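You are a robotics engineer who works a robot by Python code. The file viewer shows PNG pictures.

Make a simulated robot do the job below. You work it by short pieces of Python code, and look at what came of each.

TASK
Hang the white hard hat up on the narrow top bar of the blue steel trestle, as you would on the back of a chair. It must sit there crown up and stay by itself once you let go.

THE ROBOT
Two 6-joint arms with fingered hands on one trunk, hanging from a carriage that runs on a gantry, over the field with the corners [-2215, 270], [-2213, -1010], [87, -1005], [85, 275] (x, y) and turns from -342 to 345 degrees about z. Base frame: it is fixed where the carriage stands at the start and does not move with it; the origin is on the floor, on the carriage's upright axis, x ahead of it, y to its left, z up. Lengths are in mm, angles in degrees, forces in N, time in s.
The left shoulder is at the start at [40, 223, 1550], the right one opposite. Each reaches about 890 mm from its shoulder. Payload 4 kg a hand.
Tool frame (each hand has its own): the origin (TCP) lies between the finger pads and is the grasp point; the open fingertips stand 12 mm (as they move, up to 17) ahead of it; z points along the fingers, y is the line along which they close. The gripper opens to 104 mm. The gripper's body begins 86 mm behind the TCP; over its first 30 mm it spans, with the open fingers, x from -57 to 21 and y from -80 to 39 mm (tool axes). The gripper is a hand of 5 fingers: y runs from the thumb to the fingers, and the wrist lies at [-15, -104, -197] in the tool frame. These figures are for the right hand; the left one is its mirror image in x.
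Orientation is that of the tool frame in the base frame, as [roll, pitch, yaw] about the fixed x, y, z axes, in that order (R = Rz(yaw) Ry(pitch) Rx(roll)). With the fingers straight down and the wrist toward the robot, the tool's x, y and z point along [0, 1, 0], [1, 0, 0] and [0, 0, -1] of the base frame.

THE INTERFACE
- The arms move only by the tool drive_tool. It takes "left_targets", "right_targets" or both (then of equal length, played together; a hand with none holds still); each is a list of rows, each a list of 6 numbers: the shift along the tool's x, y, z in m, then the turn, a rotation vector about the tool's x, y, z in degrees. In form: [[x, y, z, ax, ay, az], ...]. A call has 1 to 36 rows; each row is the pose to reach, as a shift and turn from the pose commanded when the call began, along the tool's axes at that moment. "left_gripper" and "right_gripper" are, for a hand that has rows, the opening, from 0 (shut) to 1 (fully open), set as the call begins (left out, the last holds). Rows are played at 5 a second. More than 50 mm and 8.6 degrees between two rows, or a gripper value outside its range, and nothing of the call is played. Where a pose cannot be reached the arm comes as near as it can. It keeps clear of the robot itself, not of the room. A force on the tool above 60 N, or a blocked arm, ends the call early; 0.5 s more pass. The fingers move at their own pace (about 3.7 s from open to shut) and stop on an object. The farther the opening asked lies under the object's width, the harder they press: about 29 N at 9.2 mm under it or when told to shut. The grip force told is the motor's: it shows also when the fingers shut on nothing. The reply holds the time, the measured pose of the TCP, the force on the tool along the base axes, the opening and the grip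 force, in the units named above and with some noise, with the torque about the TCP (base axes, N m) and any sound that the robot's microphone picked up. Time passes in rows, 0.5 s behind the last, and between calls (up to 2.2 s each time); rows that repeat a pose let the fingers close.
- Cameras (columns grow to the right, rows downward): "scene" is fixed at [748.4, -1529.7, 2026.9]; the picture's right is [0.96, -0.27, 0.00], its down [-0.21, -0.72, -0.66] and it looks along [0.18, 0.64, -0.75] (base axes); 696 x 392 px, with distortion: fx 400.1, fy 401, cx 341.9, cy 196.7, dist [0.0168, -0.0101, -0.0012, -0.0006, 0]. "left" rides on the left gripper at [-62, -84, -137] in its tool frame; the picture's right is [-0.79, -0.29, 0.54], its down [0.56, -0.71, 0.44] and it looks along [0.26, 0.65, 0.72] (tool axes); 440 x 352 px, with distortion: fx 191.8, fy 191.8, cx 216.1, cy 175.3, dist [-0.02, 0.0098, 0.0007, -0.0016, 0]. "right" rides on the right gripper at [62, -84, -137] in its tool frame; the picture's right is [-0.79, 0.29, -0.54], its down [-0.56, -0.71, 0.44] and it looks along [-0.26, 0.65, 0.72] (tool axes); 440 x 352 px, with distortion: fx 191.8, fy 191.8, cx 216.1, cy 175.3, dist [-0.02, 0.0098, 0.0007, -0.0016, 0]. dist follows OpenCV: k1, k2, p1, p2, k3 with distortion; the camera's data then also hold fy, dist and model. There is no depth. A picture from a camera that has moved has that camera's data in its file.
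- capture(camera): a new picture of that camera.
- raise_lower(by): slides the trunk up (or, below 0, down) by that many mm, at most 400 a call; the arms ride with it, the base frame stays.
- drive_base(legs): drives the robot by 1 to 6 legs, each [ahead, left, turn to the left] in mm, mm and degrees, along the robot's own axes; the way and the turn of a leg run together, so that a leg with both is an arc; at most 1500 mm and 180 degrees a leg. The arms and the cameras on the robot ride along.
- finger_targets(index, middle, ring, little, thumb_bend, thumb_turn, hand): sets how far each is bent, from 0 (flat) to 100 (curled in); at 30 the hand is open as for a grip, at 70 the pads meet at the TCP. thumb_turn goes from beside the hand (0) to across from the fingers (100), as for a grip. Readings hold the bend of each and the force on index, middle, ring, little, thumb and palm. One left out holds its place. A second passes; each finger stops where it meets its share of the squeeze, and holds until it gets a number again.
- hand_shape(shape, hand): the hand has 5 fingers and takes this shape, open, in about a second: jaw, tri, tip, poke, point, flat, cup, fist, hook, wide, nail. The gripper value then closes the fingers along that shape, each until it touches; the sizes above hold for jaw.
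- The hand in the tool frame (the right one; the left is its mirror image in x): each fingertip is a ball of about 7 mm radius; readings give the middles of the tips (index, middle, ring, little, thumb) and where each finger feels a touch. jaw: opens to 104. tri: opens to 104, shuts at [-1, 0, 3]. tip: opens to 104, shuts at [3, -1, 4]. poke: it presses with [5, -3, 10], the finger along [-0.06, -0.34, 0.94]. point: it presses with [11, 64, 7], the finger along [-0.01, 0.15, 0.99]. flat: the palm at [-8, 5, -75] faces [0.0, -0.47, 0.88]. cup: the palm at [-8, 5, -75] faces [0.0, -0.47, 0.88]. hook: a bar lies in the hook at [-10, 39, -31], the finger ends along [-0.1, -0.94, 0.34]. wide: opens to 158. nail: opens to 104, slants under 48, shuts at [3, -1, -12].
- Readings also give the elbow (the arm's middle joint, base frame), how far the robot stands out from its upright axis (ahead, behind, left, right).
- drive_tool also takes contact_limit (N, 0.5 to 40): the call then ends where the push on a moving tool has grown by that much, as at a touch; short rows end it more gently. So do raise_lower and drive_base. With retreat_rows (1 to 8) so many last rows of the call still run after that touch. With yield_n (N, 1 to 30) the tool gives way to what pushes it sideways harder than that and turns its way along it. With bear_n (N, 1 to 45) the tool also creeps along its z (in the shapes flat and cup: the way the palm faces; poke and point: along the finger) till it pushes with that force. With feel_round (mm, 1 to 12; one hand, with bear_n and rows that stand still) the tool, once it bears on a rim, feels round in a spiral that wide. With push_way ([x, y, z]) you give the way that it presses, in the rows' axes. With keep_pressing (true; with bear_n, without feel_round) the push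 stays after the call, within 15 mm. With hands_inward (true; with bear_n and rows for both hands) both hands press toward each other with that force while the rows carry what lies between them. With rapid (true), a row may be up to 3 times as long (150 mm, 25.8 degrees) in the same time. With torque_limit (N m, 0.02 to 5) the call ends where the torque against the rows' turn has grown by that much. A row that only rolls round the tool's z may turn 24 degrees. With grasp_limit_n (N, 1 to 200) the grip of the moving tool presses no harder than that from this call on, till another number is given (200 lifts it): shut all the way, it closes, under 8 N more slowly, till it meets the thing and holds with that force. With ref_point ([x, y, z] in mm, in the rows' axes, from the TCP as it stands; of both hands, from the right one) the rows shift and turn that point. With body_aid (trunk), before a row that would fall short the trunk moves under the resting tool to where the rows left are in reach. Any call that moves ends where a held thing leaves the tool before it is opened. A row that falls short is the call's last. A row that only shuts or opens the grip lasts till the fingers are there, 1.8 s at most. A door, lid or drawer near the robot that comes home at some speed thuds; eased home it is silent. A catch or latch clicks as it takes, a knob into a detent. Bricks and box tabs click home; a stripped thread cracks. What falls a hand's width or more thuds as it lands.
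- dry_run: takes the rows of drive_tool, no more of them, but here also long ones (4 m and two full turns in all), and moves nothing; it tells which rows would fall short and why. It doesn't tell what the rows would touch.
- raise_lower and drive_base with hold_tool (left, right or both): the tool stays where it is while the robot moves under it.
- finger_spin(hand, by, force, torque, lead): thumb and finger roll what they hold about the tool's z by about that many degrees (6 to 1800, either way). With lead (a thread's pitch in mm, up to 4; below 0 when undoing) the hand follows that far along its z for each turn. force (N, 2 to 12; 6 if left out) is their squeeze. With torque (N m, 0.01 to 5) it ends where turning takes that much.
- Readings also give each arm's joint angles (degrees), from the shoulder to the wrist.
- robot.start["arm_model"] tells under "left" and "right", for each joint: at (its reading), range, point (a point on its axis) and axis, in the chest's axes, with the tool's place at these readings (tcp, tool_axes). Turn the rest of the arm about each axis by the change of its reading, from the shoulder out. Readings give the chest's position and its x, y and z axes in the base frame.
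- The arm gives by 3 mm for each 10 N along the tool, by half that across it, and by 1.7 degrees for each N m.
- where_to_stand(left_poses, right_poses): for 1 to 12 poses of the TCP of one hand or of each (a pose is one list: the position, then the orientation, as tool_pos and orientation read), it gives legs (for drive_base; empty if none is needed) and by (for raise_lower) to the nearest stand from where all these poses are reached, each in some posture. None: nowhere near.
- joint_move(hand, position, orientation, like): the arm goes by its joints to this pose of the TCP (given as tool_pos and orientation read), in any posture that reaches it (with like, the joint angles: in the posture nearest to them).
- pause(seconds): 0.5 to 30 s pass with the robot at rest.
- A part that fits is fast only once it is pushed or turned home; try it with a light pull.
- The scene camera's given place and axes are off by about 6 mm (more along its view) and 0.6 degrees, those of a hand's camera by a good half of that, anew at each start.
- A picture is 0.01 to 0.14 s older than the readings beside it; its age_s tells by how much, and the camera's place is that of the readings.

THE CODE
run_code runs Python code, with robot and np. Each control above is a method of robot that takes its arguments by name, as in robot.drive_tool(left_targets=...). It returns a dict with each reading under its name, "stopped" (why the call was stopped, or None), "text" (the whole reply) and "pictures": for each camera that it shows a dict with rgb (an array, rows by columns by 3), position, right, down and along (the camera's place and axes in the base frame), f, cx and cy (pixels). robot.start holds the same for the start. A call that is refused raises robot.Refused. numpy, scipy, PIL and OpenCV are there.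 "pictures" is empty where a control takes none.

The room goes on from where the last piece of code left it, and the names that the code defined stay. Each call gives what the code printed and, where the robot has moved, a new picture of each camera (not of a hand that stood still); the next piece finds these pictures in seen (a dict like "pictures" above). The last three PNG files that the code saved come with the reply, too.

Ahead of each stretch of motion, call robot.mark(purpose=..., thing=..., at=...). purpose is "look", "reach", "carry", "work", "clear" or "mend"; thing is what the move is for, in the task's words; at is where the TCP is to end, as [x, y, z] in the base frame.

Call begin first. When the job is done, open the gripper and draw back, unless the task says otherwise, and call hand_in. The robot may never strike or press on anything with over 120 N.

Request:
begin()

```text
The code runs in /workdir/runs/start0.
clock: 0.0
left_tool_pos: [419.4, 374.2, 1048.8]
left_orientation: [-180.0, 0.0, 90.0]
left_force: [0.2, -0.6, -1.3]
left_ft_torque: [0.02, 0.0, -0.02]
left_finger_gap: 103.6
left_finger_force: 0.0
left_shape: jaw
left_bend: [30.0, 30.0, 30.0, 30.0, 30.0, 98.0]
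left_finger forces: [0.0, 0.0, 0.0, 0.0, 0.1, 0.0]
left_fingertips: [[-11.2, 58.7, 3.3], [10.6, 58.0, 3.3], [31.1, 58.9, 0.0], [55.1, 54.5, -18.1], [-0.5, -59.0, 1.8]]
left_joint angles: [-13.1, 23.4, 0.0, 110.6, 17.2, -59.3, 9.3]
left_elbow: [-3.7, 357.3, 1234.8]
right_tool_pos: [603.2, -152.9, 1015.6]
right_orientation: [179.9, 0.0, 90.0]
right_force: [-0.2, -0.3, 0.5]
right_ft_torque: [-0.03, 0.0, 0.0]
right_finger_gap: 103.7
right_finger_force: 0.1
right_shape: jaw
right_bend: [30.0, 30.0, 30.0, 30.0, 30.0, 98.0]
right_finger forces: [0.0, 0.0, 0.1, 0.0, 0.0, 0.0]
right_fingertips: [[10.4, 56.9, 2.6], [-9.3, 58.5, 4.4], [-31.3, 59.2, -0.8], [-55.2, 55.2, -17.4], [0.5, -59.5, 1.6]]
right_joint angles: [20.8, -13.7, 0.0, 66.8, -16.9, -51.5, 6.8]
right_elbow: [185.1, -142.4, 1246.8]
trunk travel left (down, up): [-723.0, 77.0]
robot x, y, heading: [-3.1, 4.3, -0.1]
stands out: [679.0, 94.0, 437.0, 290.0]
chest position: [-0.6, 0.5, 1549.6]
chest axes: [[1.0, 0.0, 0.0], [0.0, 1.0, 0.0], [0.0, 0.0, 1.0]]
at 0 s; pictures: scene, right, left
```

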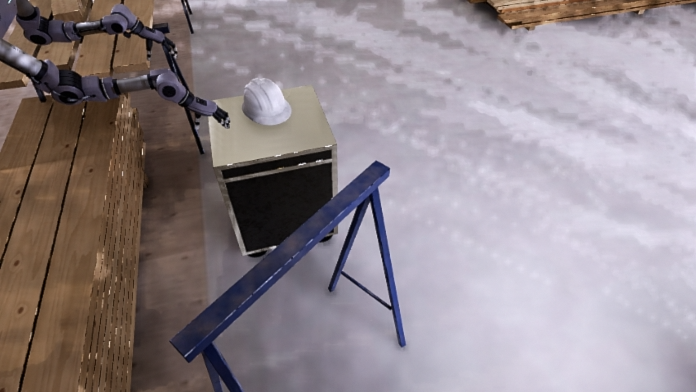

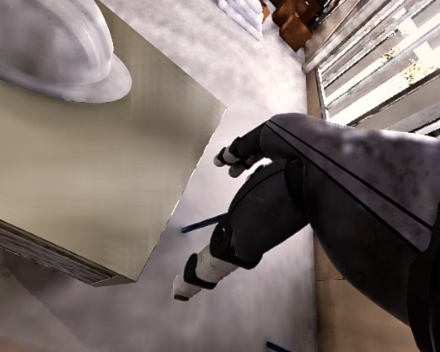

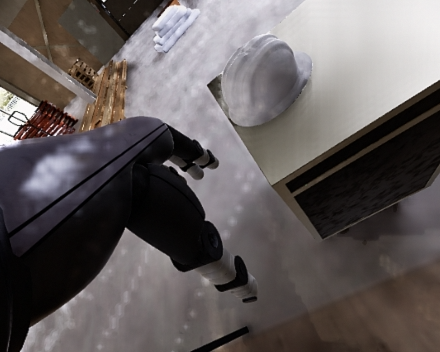

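```python
import numpy as np, cv2
from PIL import Image
S=robot.start
print(S.keys())
for k,v in S['pictures'].items():
    print(k,{a:b for a,b in v.items() if a!='rgb'})
print(S['arm_model'])
def big(p,name,box=None,s=3):
    im=Image.fromarray(np.asarray(p['rgb']).astype(np.uint8))
    if box: im=im.crop(box)
    im=im.resize((im.width*s,im.height*s),Image.LANCZOS); im.save(name)
P0=S['pictures']
big(P0['scene'],'a.png',s=2)
big(P0['right'],'b.png',s=3)
big(P0['left'],'c.png',s=3)
```

```text
dict_keys(['stopped', 'text', 'clock', 'left_tool_pos', 'left_orientation', 'left_force', 'left_ft_torque', 'left_finger_gap', 'left_finger_force', 'left_shape', 'left_bend', 'left_finger forces', 'left_fingertips', 'left_joint angles', 'left_elbow', 'right_tool_pos', 'right_orientation', 'right_force', 'right_ft_torque', 'right_finger_gap', 'right_finger_force', 'right_shape', 'right_bend', 'right_finger forces', 'right_fingertips', 'right_joint angles', 'right_elbow', 'trunk travel left (down, up)', 'robot x, y, heading', 'stands out', 'chest position', 'chest axes', 'pictures', 'arm_model'])
scene {'position': array([  748.4, -1529.7,  2026.9]), 'right': array([ 0.9617, -0.274 ,  0.    ]), 'down': array([-0.2054, -0.7208, -0.662 ]), 'along': array([ 0.1814,  0.6367, -0.7495]), 'f': 400.1, 'cx': 341.9, 'cy': 196.7, 'fy': 401.0, 'dist': array([ 0.0168, -0.0101, -0.0012, -0.0006,  0.    ]), 'model': 'radial', 'age_s': 0.1}
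right {'position': array([ 518.7,  -91. , 1152.9]), 'right': array([ 0.2876, -0.7898,  0.5418]), 'down': array([-0.7065, -0.5569, -0.4368]), 'along': array([ 0.6466, -0.2572, -0.7181]), 'f': 191.8, 'cx': 216.1, 'cy': 175.3, 'fy': 191.8, 'dist': array([-0.02  ,  0.0098,  0.0007, -0.0016,  0.    ]), 'model': 'radial', 'age_s': 0.036}
left {'position': array([ 334.1,  311.5, 1185.7]), 'right': array([-0.2885, -0.7892, -0.5422]), 'down': array([-0.7062,  0.5577, -0.4361]), 'along': array([ 0.6466,  0.2571, -0.7183]), 'f': 191.8, 'cx': 216.1, 'cy': 175.3, 'fy': 191.8, 'dist': array([-0.02  ,  0.0098,  0.0007, -0.0016,  0.    ]), 'model': 'radial', 'age_s': 0.043}
{'left': {'at': [-13.08, 23.37, 0.0, 110.59, 17.22, -59.29, 9.34], 'range': [[-66.0, 170.0], [-23.0, 147.0], [0.0, 0.0], [2.0, 144.0], [-164.0, 164.0], [-115.0, 115.0], [-172.0, 172.0]], 'point': [[40.0, 152.4, 0.0], [40.0, 223.0, 0.0], [18.6, 263.9, -92.3], [-2.0, 359.5, -314.5], [99.8, 356.9, -332.1], [314.8, 389.4, -304.5], [347.9, 389.4, -348.4]], 'axis': [[0.0, -1.0, 0.0], [0.9741, 0.0, -0.2263], [0.0, 0.0, 0.0], [-0.0897, -0.918, -0.3863], [-0.9849, 0.1395, -0.1026], [-0.1296, -0.9868, -0.0976], [-0.6018, 0.0, 0.7987]], 'slides': [False, False, False, False, False, False, False], 'tcp': [419.2, 374.4, -501.7], 'tool_axes': [[-0.0001, 1.0, -0.0001], [1.0, 0.0001, -0.0001], [-0.0001, -0.0001, -1.0]]}, 'right': {'at': [20.84, -13.67, 0.0, 66.82, -16.86, -51.46, 6.82], 'range': [[-66.0, 170.0], [-23.0, 147.0], [0.0, 0.0], [2.0, 144.0], [-164.0, 164.0], [-115.0, 115.0], [-172.0, 172.0]], 'point': [[40.0, -152.3, 0.0], [40.0, -223.0, 0.0], [75.7, -198.6, -93.7], [187.3, -141.7, -301.7], [284.1, -125.9, -334.2], [499.1, -168.5, -336.1], [532.2, -168.5, -380.0]], 'axis': [[0.0, -1.0, 0.0], [-0.9346, 0.0, -0.3558], [0.0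, 0.0, 0.0], [0.0841, -0.9717, -0.2208], [0.9952, 0.093, -0.0303], [0.095, -0.9929, 0.0714], [0.6018, 0.0001, -0.7986]], 'slides': [False, False, False, False, False, False, False], 'tcp': [603.5, -153.5, -533.3], 'tool_axes': [[-0.0001, 1.0, 0.0001], [1.0, 0.0001, 0.0], [0.0, 0.0001, -1.0]]}}
at 0 s; pictures: a.png, b.png, c.png
```

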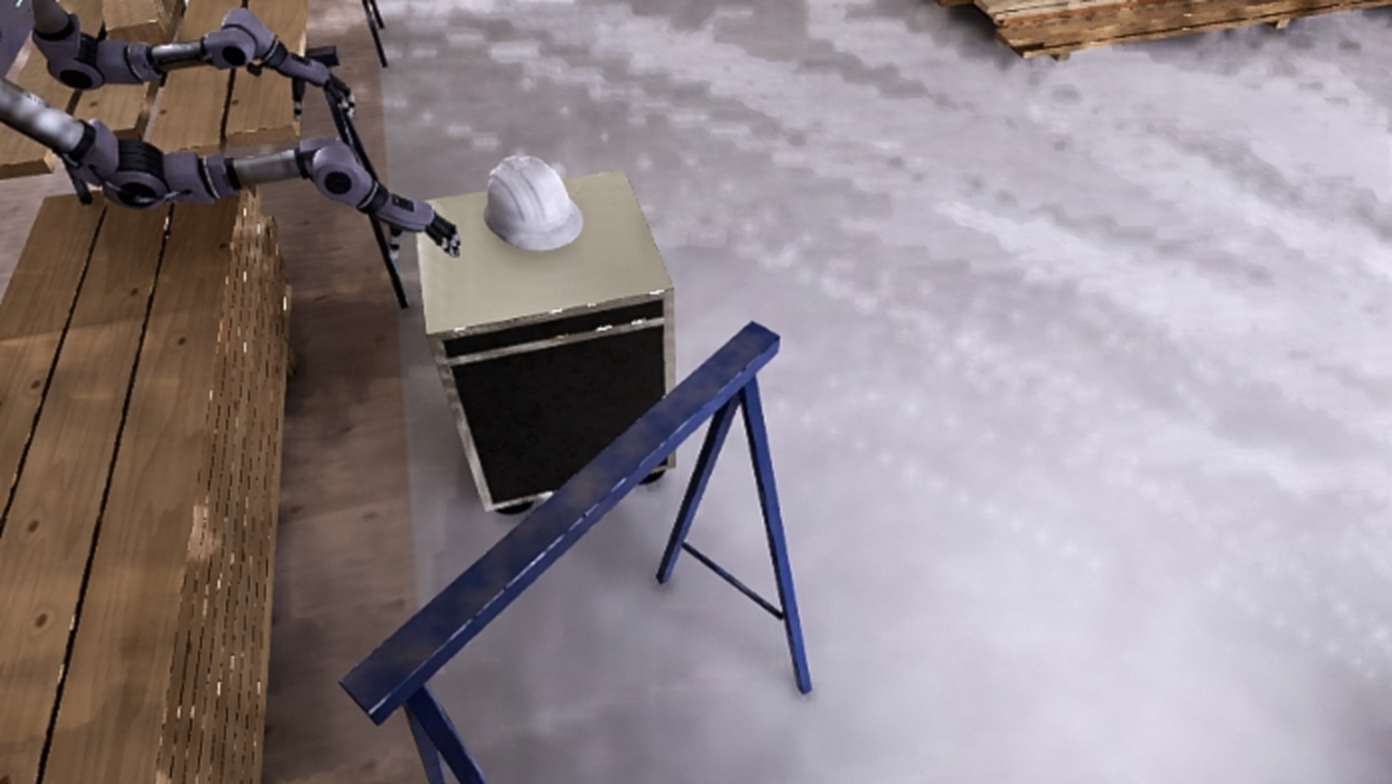

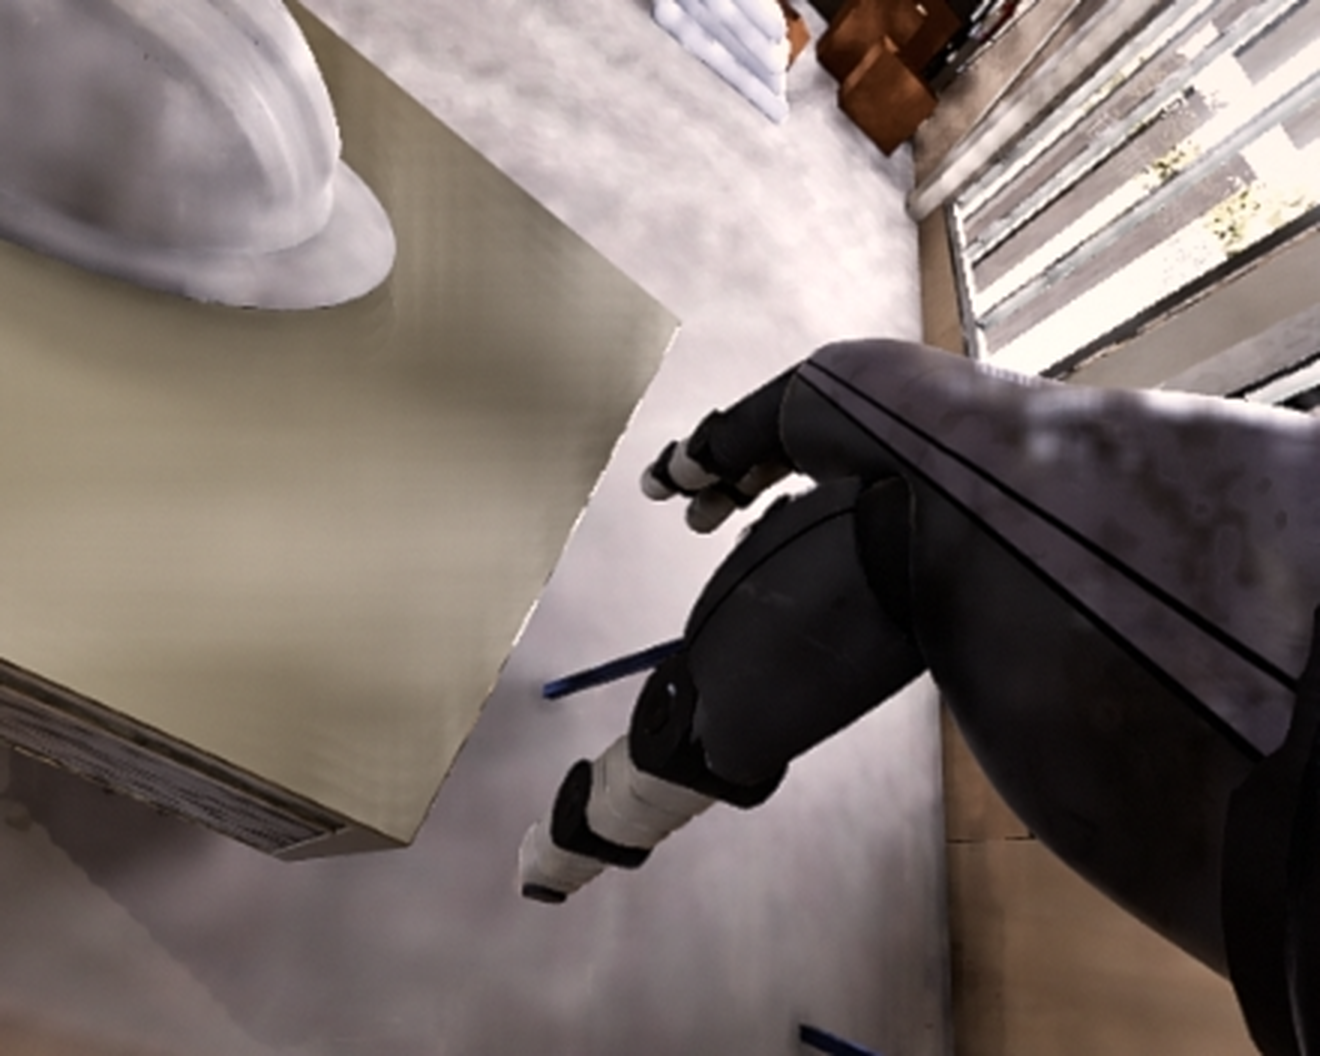

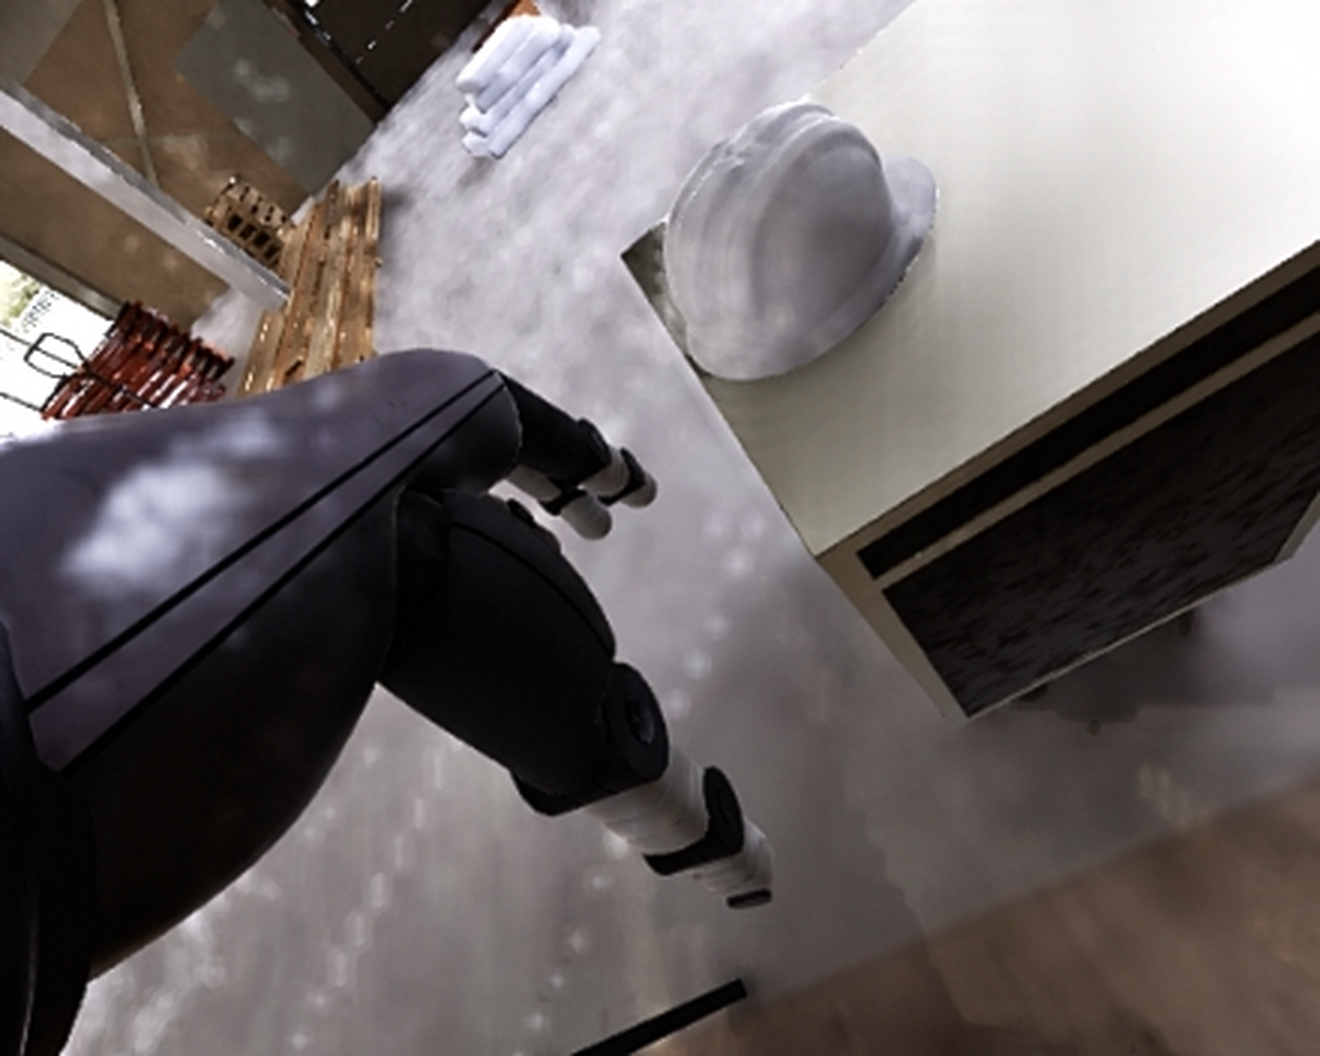

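```python
def cap(cam,n=4):
    ims=[];p=None
    for i in range(n):
        r=robot.capture(camera=cam); p=r['pictures'][cam]; ims.append(np.asarray(p['rgb']).astype(float))
    p=dict(p); p['rgb']=np.clip(np.mean(ims,0),0,255).astype(np.uint8); return p
A={c:cap(c) for c in ['scene','left','right']}
for c in A: print(c,A[c]['position'],A[c]['along'])
from PIL import ImageDraw
def zoom(p,name,box,s=6,pts=None,step=10,gamma=1.0):
    a=np.asarray(p['rgb']).astype(float)
    a=(255*(a/255)**gamma).astype(np.uint8)
    im=Image.fromarray(a).crop(box)
    im=im.resize((im.width*s,im.height*s),Image.BICUBIC)
    d=ImageDraw.Draw(im)
    for x in range((box[0]//step+1)*step,box[2],step):
        X=(x-box[0]+.5)*s; d.line([X,0,X,6],fill=(255,255,0)); d.text((X-8,7),str(x),fill=(255,0,0))
    for y in range((box[1]//step+1)*step,box[3],step):
        Y=(y-box[1]+.5)*s; d.line([0,Y,6,Y],fill=(255,255,0)); d.text((8,Y-5),str(y),fill=(255,0,0))
    if pts is not None:
        for (x,y) in pts:
            X=(x-box[0]+.5)*s;Y=(y-box[1]+.5)*s
            d.ellipse([X-1.5,Y-1.5,X+1.5,Y+1.5],fill=(255,0,0))
    im.save(name)
zoom(A['scene'],'a.png',(195,65,350,180),8)
zoom(A['scene'],'b.png',(160,145,420,392),4)
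zoom(A['left'],'c.png',(195,15,335,140),8)
```

```text
scene [  748.4 -1529.7  2026.9] [ 0.1814  0.6367 -0.7495]
left [ 334.1  311.5 1185.7] [ 0.6466  0.2571 -0.7183]
right [ 518.7  -91.  1152.9] [ 0.6466 -0.2572 -0.7181]
at 0 s; pictures: a.png, b.png, c.png
```

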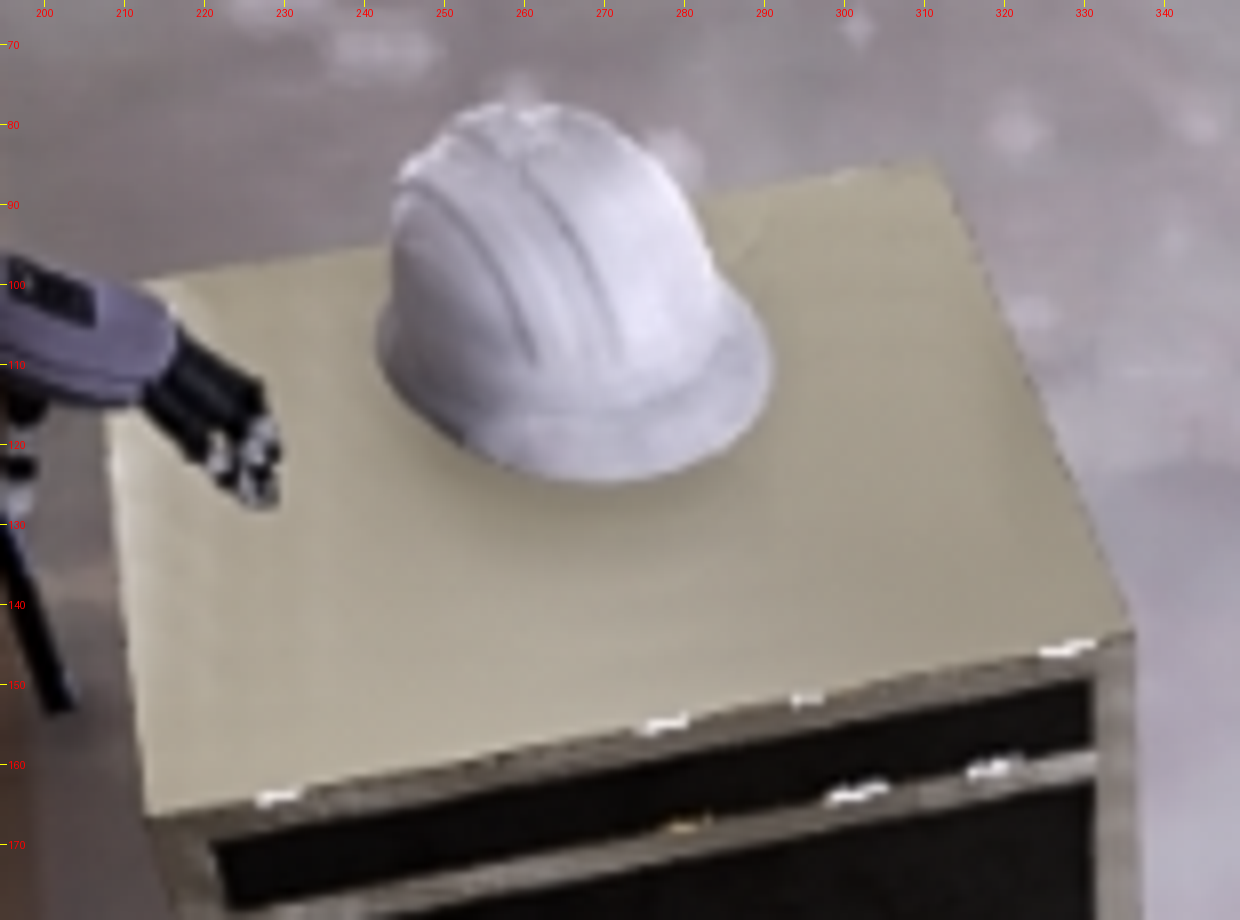

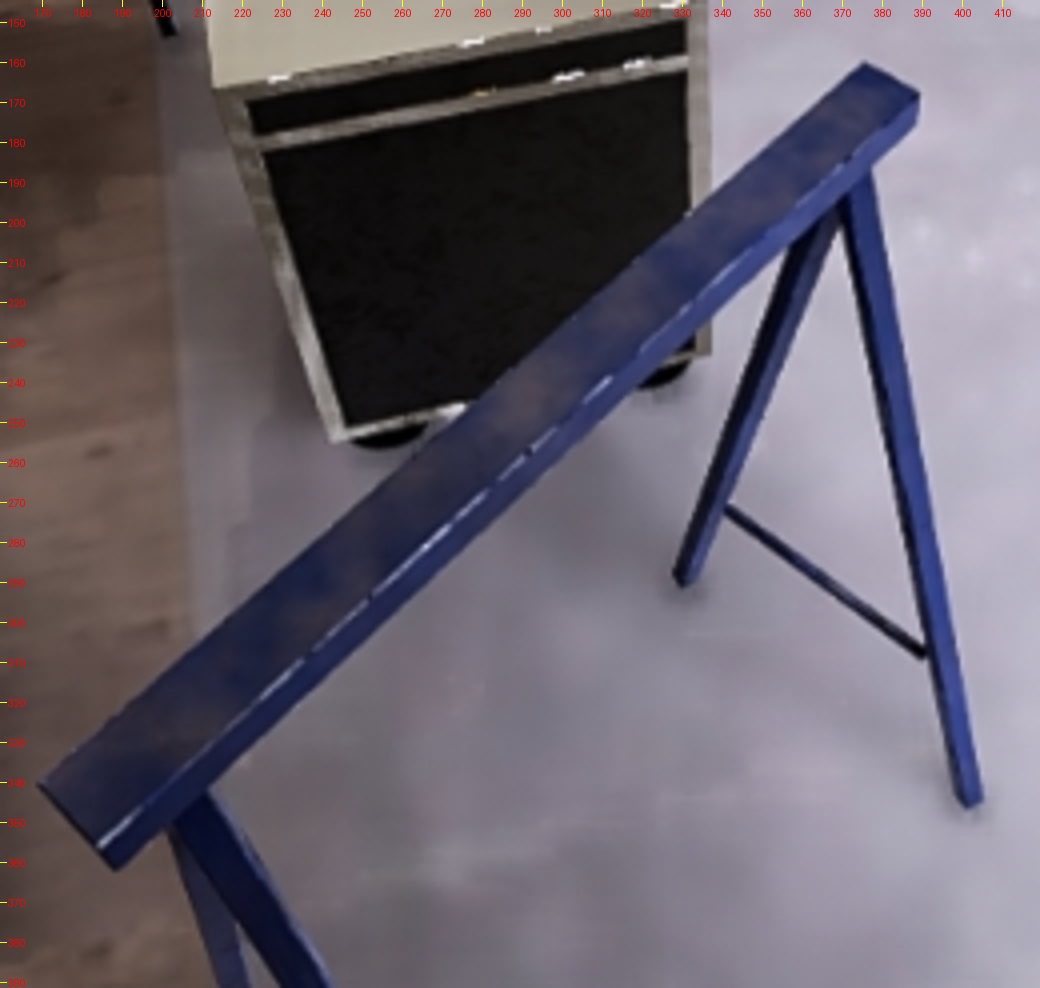

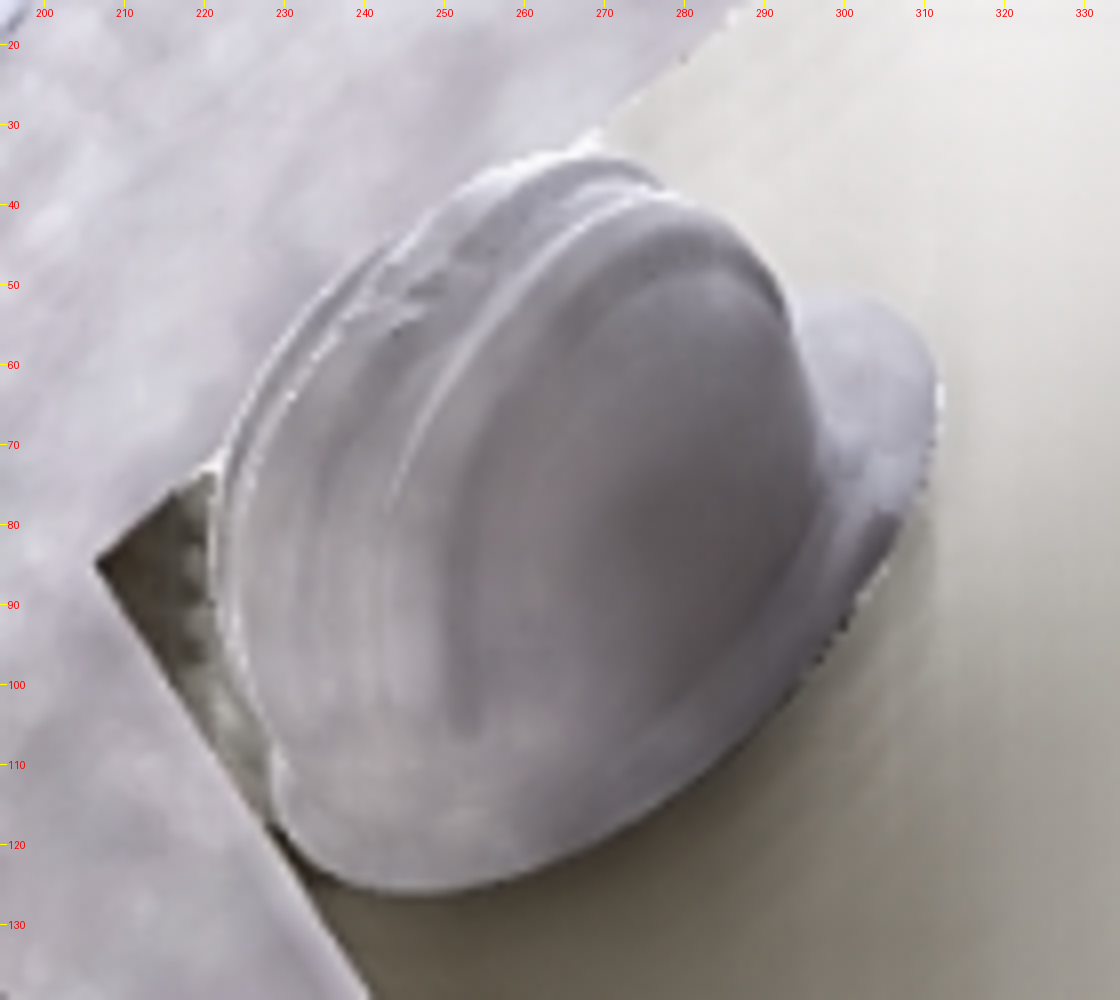

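```python
def Kof(p): return np.array([[p['f'],0,p['cx']],[0,p.get('fy',p['f']),p['cy']],[0,0,1.]])
def Rof(p):
    R=np.array([p['right'],p['down'],p['along']],float)
    u,s,vt=np.linalg.svd(R); return u@vt
def ray(p,uv):
    x=cv2.undistortPoints(np.array([[uv]],float),Kof(p),np.array(p['dist'],float))[0,0]
    d=Rof(p).T@np.array([x[0],x[1],1.]); return np.array(p['position'],float),d/np.linalg.norm(d)
def proj(p,X):
    X=np.atleast_2d(np.array(X,float)); Xc=(X-p['position'])@Rof(p).T
    uv,_=cv2.projectPoints(Xc,np.zeros(3),np.zeros(3),Kof(p),np.array(p['dist'],float)); return uv[:,0]
def onz(p,uv,z):
    o,d=ray(p,uv); return o+d*(z-o[2])/d[2]
def tri(*obs):
    M=np.zeros((3,3));b=np.zeros(3);rs=[]
    for p,uv in obs:
        o,d=ray(p,uv);Q=np.eye(3)-np.outer(d,d);M+=Q;b+=Q@o;rs.append((o,Q))
    X=np.linalg.solve(M,b); return X.round(1),[round(float(np.linalg.norm(Q@(X-o))),1) for o,Q in rs]
np.set_printoptions(suppress=True,precision=2,linewidth=150)
s,l,r=A['scene'],A['left'],A['right']
print('near right',tri((s,(212.7,166.3)),(r,(136.5,281))))
print('far right',tri((s,(336,143)),(r,(226.5,107.5))))
print('far left',tri((s,(311.5,84.8)),(l,(206.5,85))))
print('near left',tri((s,(206,100.5)),(l,(271.5,185))))
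print('foot',tri((s,(330,290)),(r,(181,231))),tri((s,(402,345)),(r,(181,231))))
for uv in [(330,290),(402,345.5)]: print(onz(s,uv,0))
print(onz(r,(181,231),0),onz(r,(267,344),0))
for z in [700,750,800,850,900,950,1000]:
    print(z,[onz(s,uv,z)[:2] for uv in [(375.7,160),(389,168),(169,340),(183.5,356.5)]])
zoom(A['right'],'a.png',(0,0,150,120),8)
```

```text
near right (array([ 554.7, -162.1,  800.6]), [4.4, 4.4])
far right (array([1111.5, -159.8,  802.9]), [3.6, 3.6])
far left (array([1109.7,  335. ,  803.5]), [4.3, 4.3])
near left (array([554.3, 334.3, 806.2]), [2.7, 2.7])
foot (array([ 996.7, -437.8,  -32.2]), [9.5, 9.5]) (array([1376.1, -633.9, -750.5]), [70.5, 70.5])
[ 984.07 -459.34    0.  ]
[1256.9  -860.88    0.  ]
[ 993.23 -426.14    0.  ] [  635.36 -1249.06     0.  ]
700 [array([1290.39, -221.05]), array([1332.86, -290.04]), array([ 336.9 , -859.46]), array([ 382.33, -929.16])]
750 [array([1269.96, -270.36]), array([1310.83, -336.75]), array([ 352.41, -884.72]), array([ 396.12, -951.79])]
800 [array([1249.54, -319.67]), array([1288.81, -383.46]), array([ 367.91, -909.97]), array([ 409.92, -974.42])]
850 [array([1229.12, -368.99]), array([1266.79, -430.17]), array([ 383.42, -935.23]), array([ 423.71, -997.04])]
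900 [array([1208.69, -418.3 ]), array([1244.76, -476.89]), array([ 398.92, -960.49]), array([  437.51, -1019.67])]
950 [array([1188.27, -467.61]), array([1222.74, -523.6 ]), array([ 414.43, -985.74]), array([  451.3, -1042.3])]
1000 [array([1167.85, -516.92]), array([1200.72, -570.31]), array([  429.94, -1011.  ]), array([  465.09, -1064.93])]
at 0 s; pictures: a.png
```

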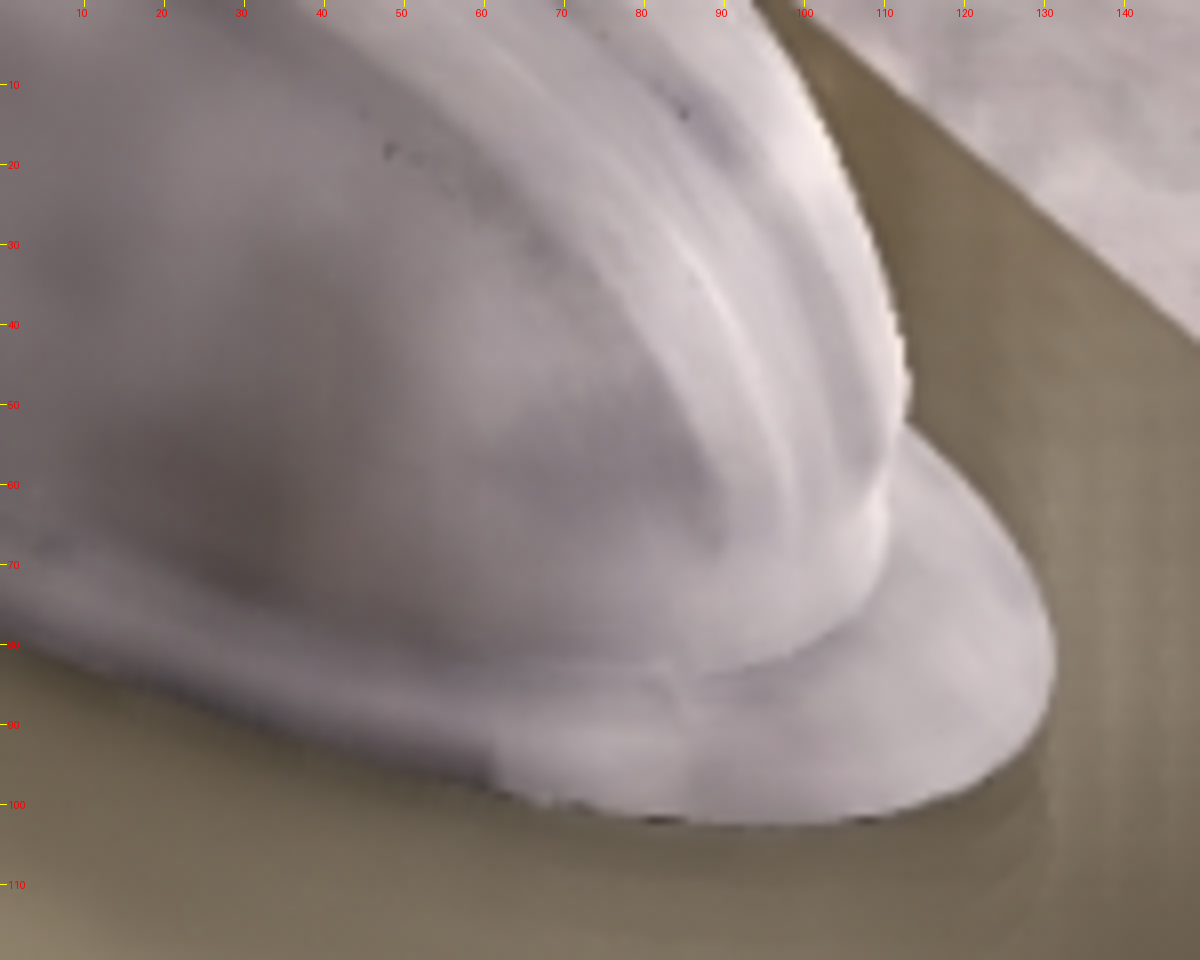

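```python
def z2p(box,s,pts): return [(box[0]+x/s-.5,box[1]+y/s-.5) for x,y in pts]
rimS=z2p((195,65),8,[(385,305),(377,330),(378,360),(395,392),(425,418),(463,446),(500,466),(550,479),(600,483),(650,479),(700,463),(740,436),(765,400),(773,365),(765,330),(745,300),(722,278)])
crS=z2p((195,65),8,[(391,285),(391,240),(393,200),(402,165),(430,143),(455,117),(490,103),(560,103),(600,116),(640,148),(675,180),(697,220),(714,262)])
rimL=z2p((195,15),8,[(271,780),(274,815),(292,850),(330,878),(380,891),(430,894),(490,887),(560,864),(630,829),(700,781),(760,728),(810,672),(850,612),(890,545),(920,490),(936,440),(941,395),(930,350),(900,315),(860,297),(820,292)])
crL=z2p((195,15),8,[(262,730),(235,670),(216,600),(210,530),(220,460),(250,385),(290,325),(340,272),(400,235),(440,198),(490,168),(540,153),(600,153),(645,168),(690,198),(740,232),(775,280),(797,340),(812,410)])
rimR=z2p((0,0),8,[(0,640),(100,672),(200,703),(300,735),(400,765),(495,789),(580,808),(680,822),(780,826),(870,819),(950,796),(1010,758),(1045,710),(1057,660),(1045,595),(1010,530),(960,470),(910,425)])
crR=z2p((0,0),8,[(755,2),(800,70),(840,150),(872,230),(897,310),(910,380)])
for z in [803,815,830]:
    print(z)
    for n,p,pts in [('S',s,rimS),('L',l,rimL),('R',r,rimR)]:
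        print(n,np.array([onz(p,uv,z)[:2] for uv in pts]).round().astype(int).tolist())
im=Image.new('RGB',(1500,700),'white');d=ImageDraw.Draw(im)
for k,z in enumerate([803,815,830]):
    for c,p,pts in [('red',s,rimS),('green',l,rimL),('blue',r,rimR)]:
        Q=np.array([onz(p,uv,z)[:2] for uv in pts])
        xy=[(k*500+(x-690)*1.6,(380-y)*1.6) for x,y in Q]
        d.line(xy,fill=c)
im.save('a.png')
```

```text
803
S [[731, 267], [723, 242], [720, 210], [726, 174], [741, 143], [760, 109], [779, 83], [806, 63], [835, 51], [864, 46], [896, 53], [924, 73], [946, 104], [958, 138], [960, 175], [954, 210], [944, 238]]
L [[876, 325], [856, 332], [831, 333], [803, 327], [779, 315], [762, 301], [746, 284], [734, 261], [728, 237], [727, 211], [730, 186], [737, 163], [749, 141], [764, 116], [777, 97], [792, 80], [809, 67], [833, 55], [860, 49], [884, 50], [902, 55]]
R [[732, 198], [738, 185], [745, 171], [752, 156], [760, 141], [769, 127], [778, 114], [791, 99], [808, 85], [828, 74], [852, 67], [879, 66], [904, 71], [926, 81], [947, 99], [962, 121], [971, 144], [974, 163]]
815
S [[731, 249], [723, 224], [720, 193], [726, 157], [741, 126], [760, 93], [778, 68], [805, 47], [834, 35], [863, 31], [895, 38], [923, 57], [944, 88], [956, 121], [958, 158], [952, 193], [942, 220]]
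L [[859, 325], [839, 331], [815, 333], [788, 327], [765, 315], [748, 302], [733, 284], [722, 262], [716, 239], [714, 214], [718, 190], [725, 168], [736, 146], [750, 123], [763, 104], [778, 88], [795, 75], [817, 63], [843, 57], [867, 58], [885, 63]]
R [[724, 188], [730, 175], [737, 162], [744, 148], [751, 133], [760, 119], [769, 107], [782, 92], [798, 79], [817, 68], [841, 61], [866, 60], [891, 65], [912, 75], [933, 92], [947, 113], [956, 136], [958, 154]]
830
S [[731, 227], [723, 203], [720, 172], [727, 137], [741, 106], [759, 73], [778, 48], [805, 28], [833, 16], [862, 12], [893, 18], [921, 37], [942, 68], [953, 101], [955, 137], [949, 172], [940, 199]]
L [[838, 324], [819, 330], [796, 332], [770, 326], [748, 315], [731, 302], [717, 286], [706, 264], [700, 242], [699, 218], [702, 195], [709, 173], [720, 153], [733, 130], [745, 112], [760, 97], [776, 84], [798, 73], [823, 68], [845, 68], [862, 73]]
R [[715, 175], [721, 163], [727, 151], [734, 137], [741, 123], [749, 110], [758, 98], [770, 84], [786, 72], [804, 61], [826, 55], [851, 54], [874, 58], [894, 67], [914, 84], [928, 104], [936, 126], [939, 143]]
at 0 s; pictures: a.png
```

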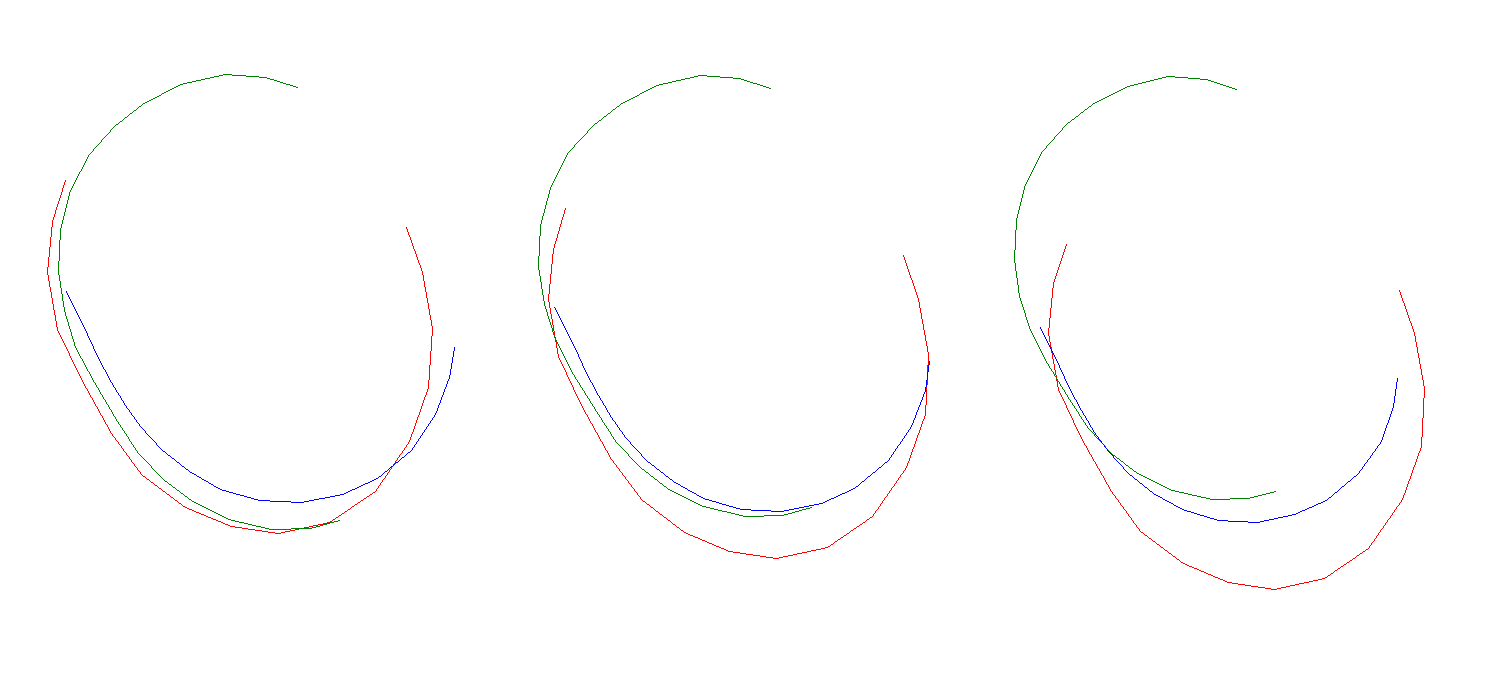

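```python
from scipy.spatial.transform import Rotation as Rot
def Rm(o): return Rot.from_euler('xyz',o,degrees=True).as_matrix()
def tips(rd,h): return np.array(rd[h+'_tool_pos'])+np.array(rd[h+'_fingertips'])@Rm(rd[h+'_orientation']).T
TR,TL=tips(S,'right'),tips(S,'left')
C=np.array([[554.7,-162,803],[1111,-160,803],[1110,335,803],[554,334,803]])
zoom(s,'a.png',(135,20,245,140),8,pts=proj(s,np.vstack([TR,TL,C])))
zoom(r,'b.png',(80,90,290,352),4,pts=proj(r,np.vstack([TR,C])))
zoom(l,'c.png',(170,70,440,352),4,pts=proj(l,np.vstack([TL,C])))
```

```text
at 0 s; pictures: a.png, b.png, c.png
```

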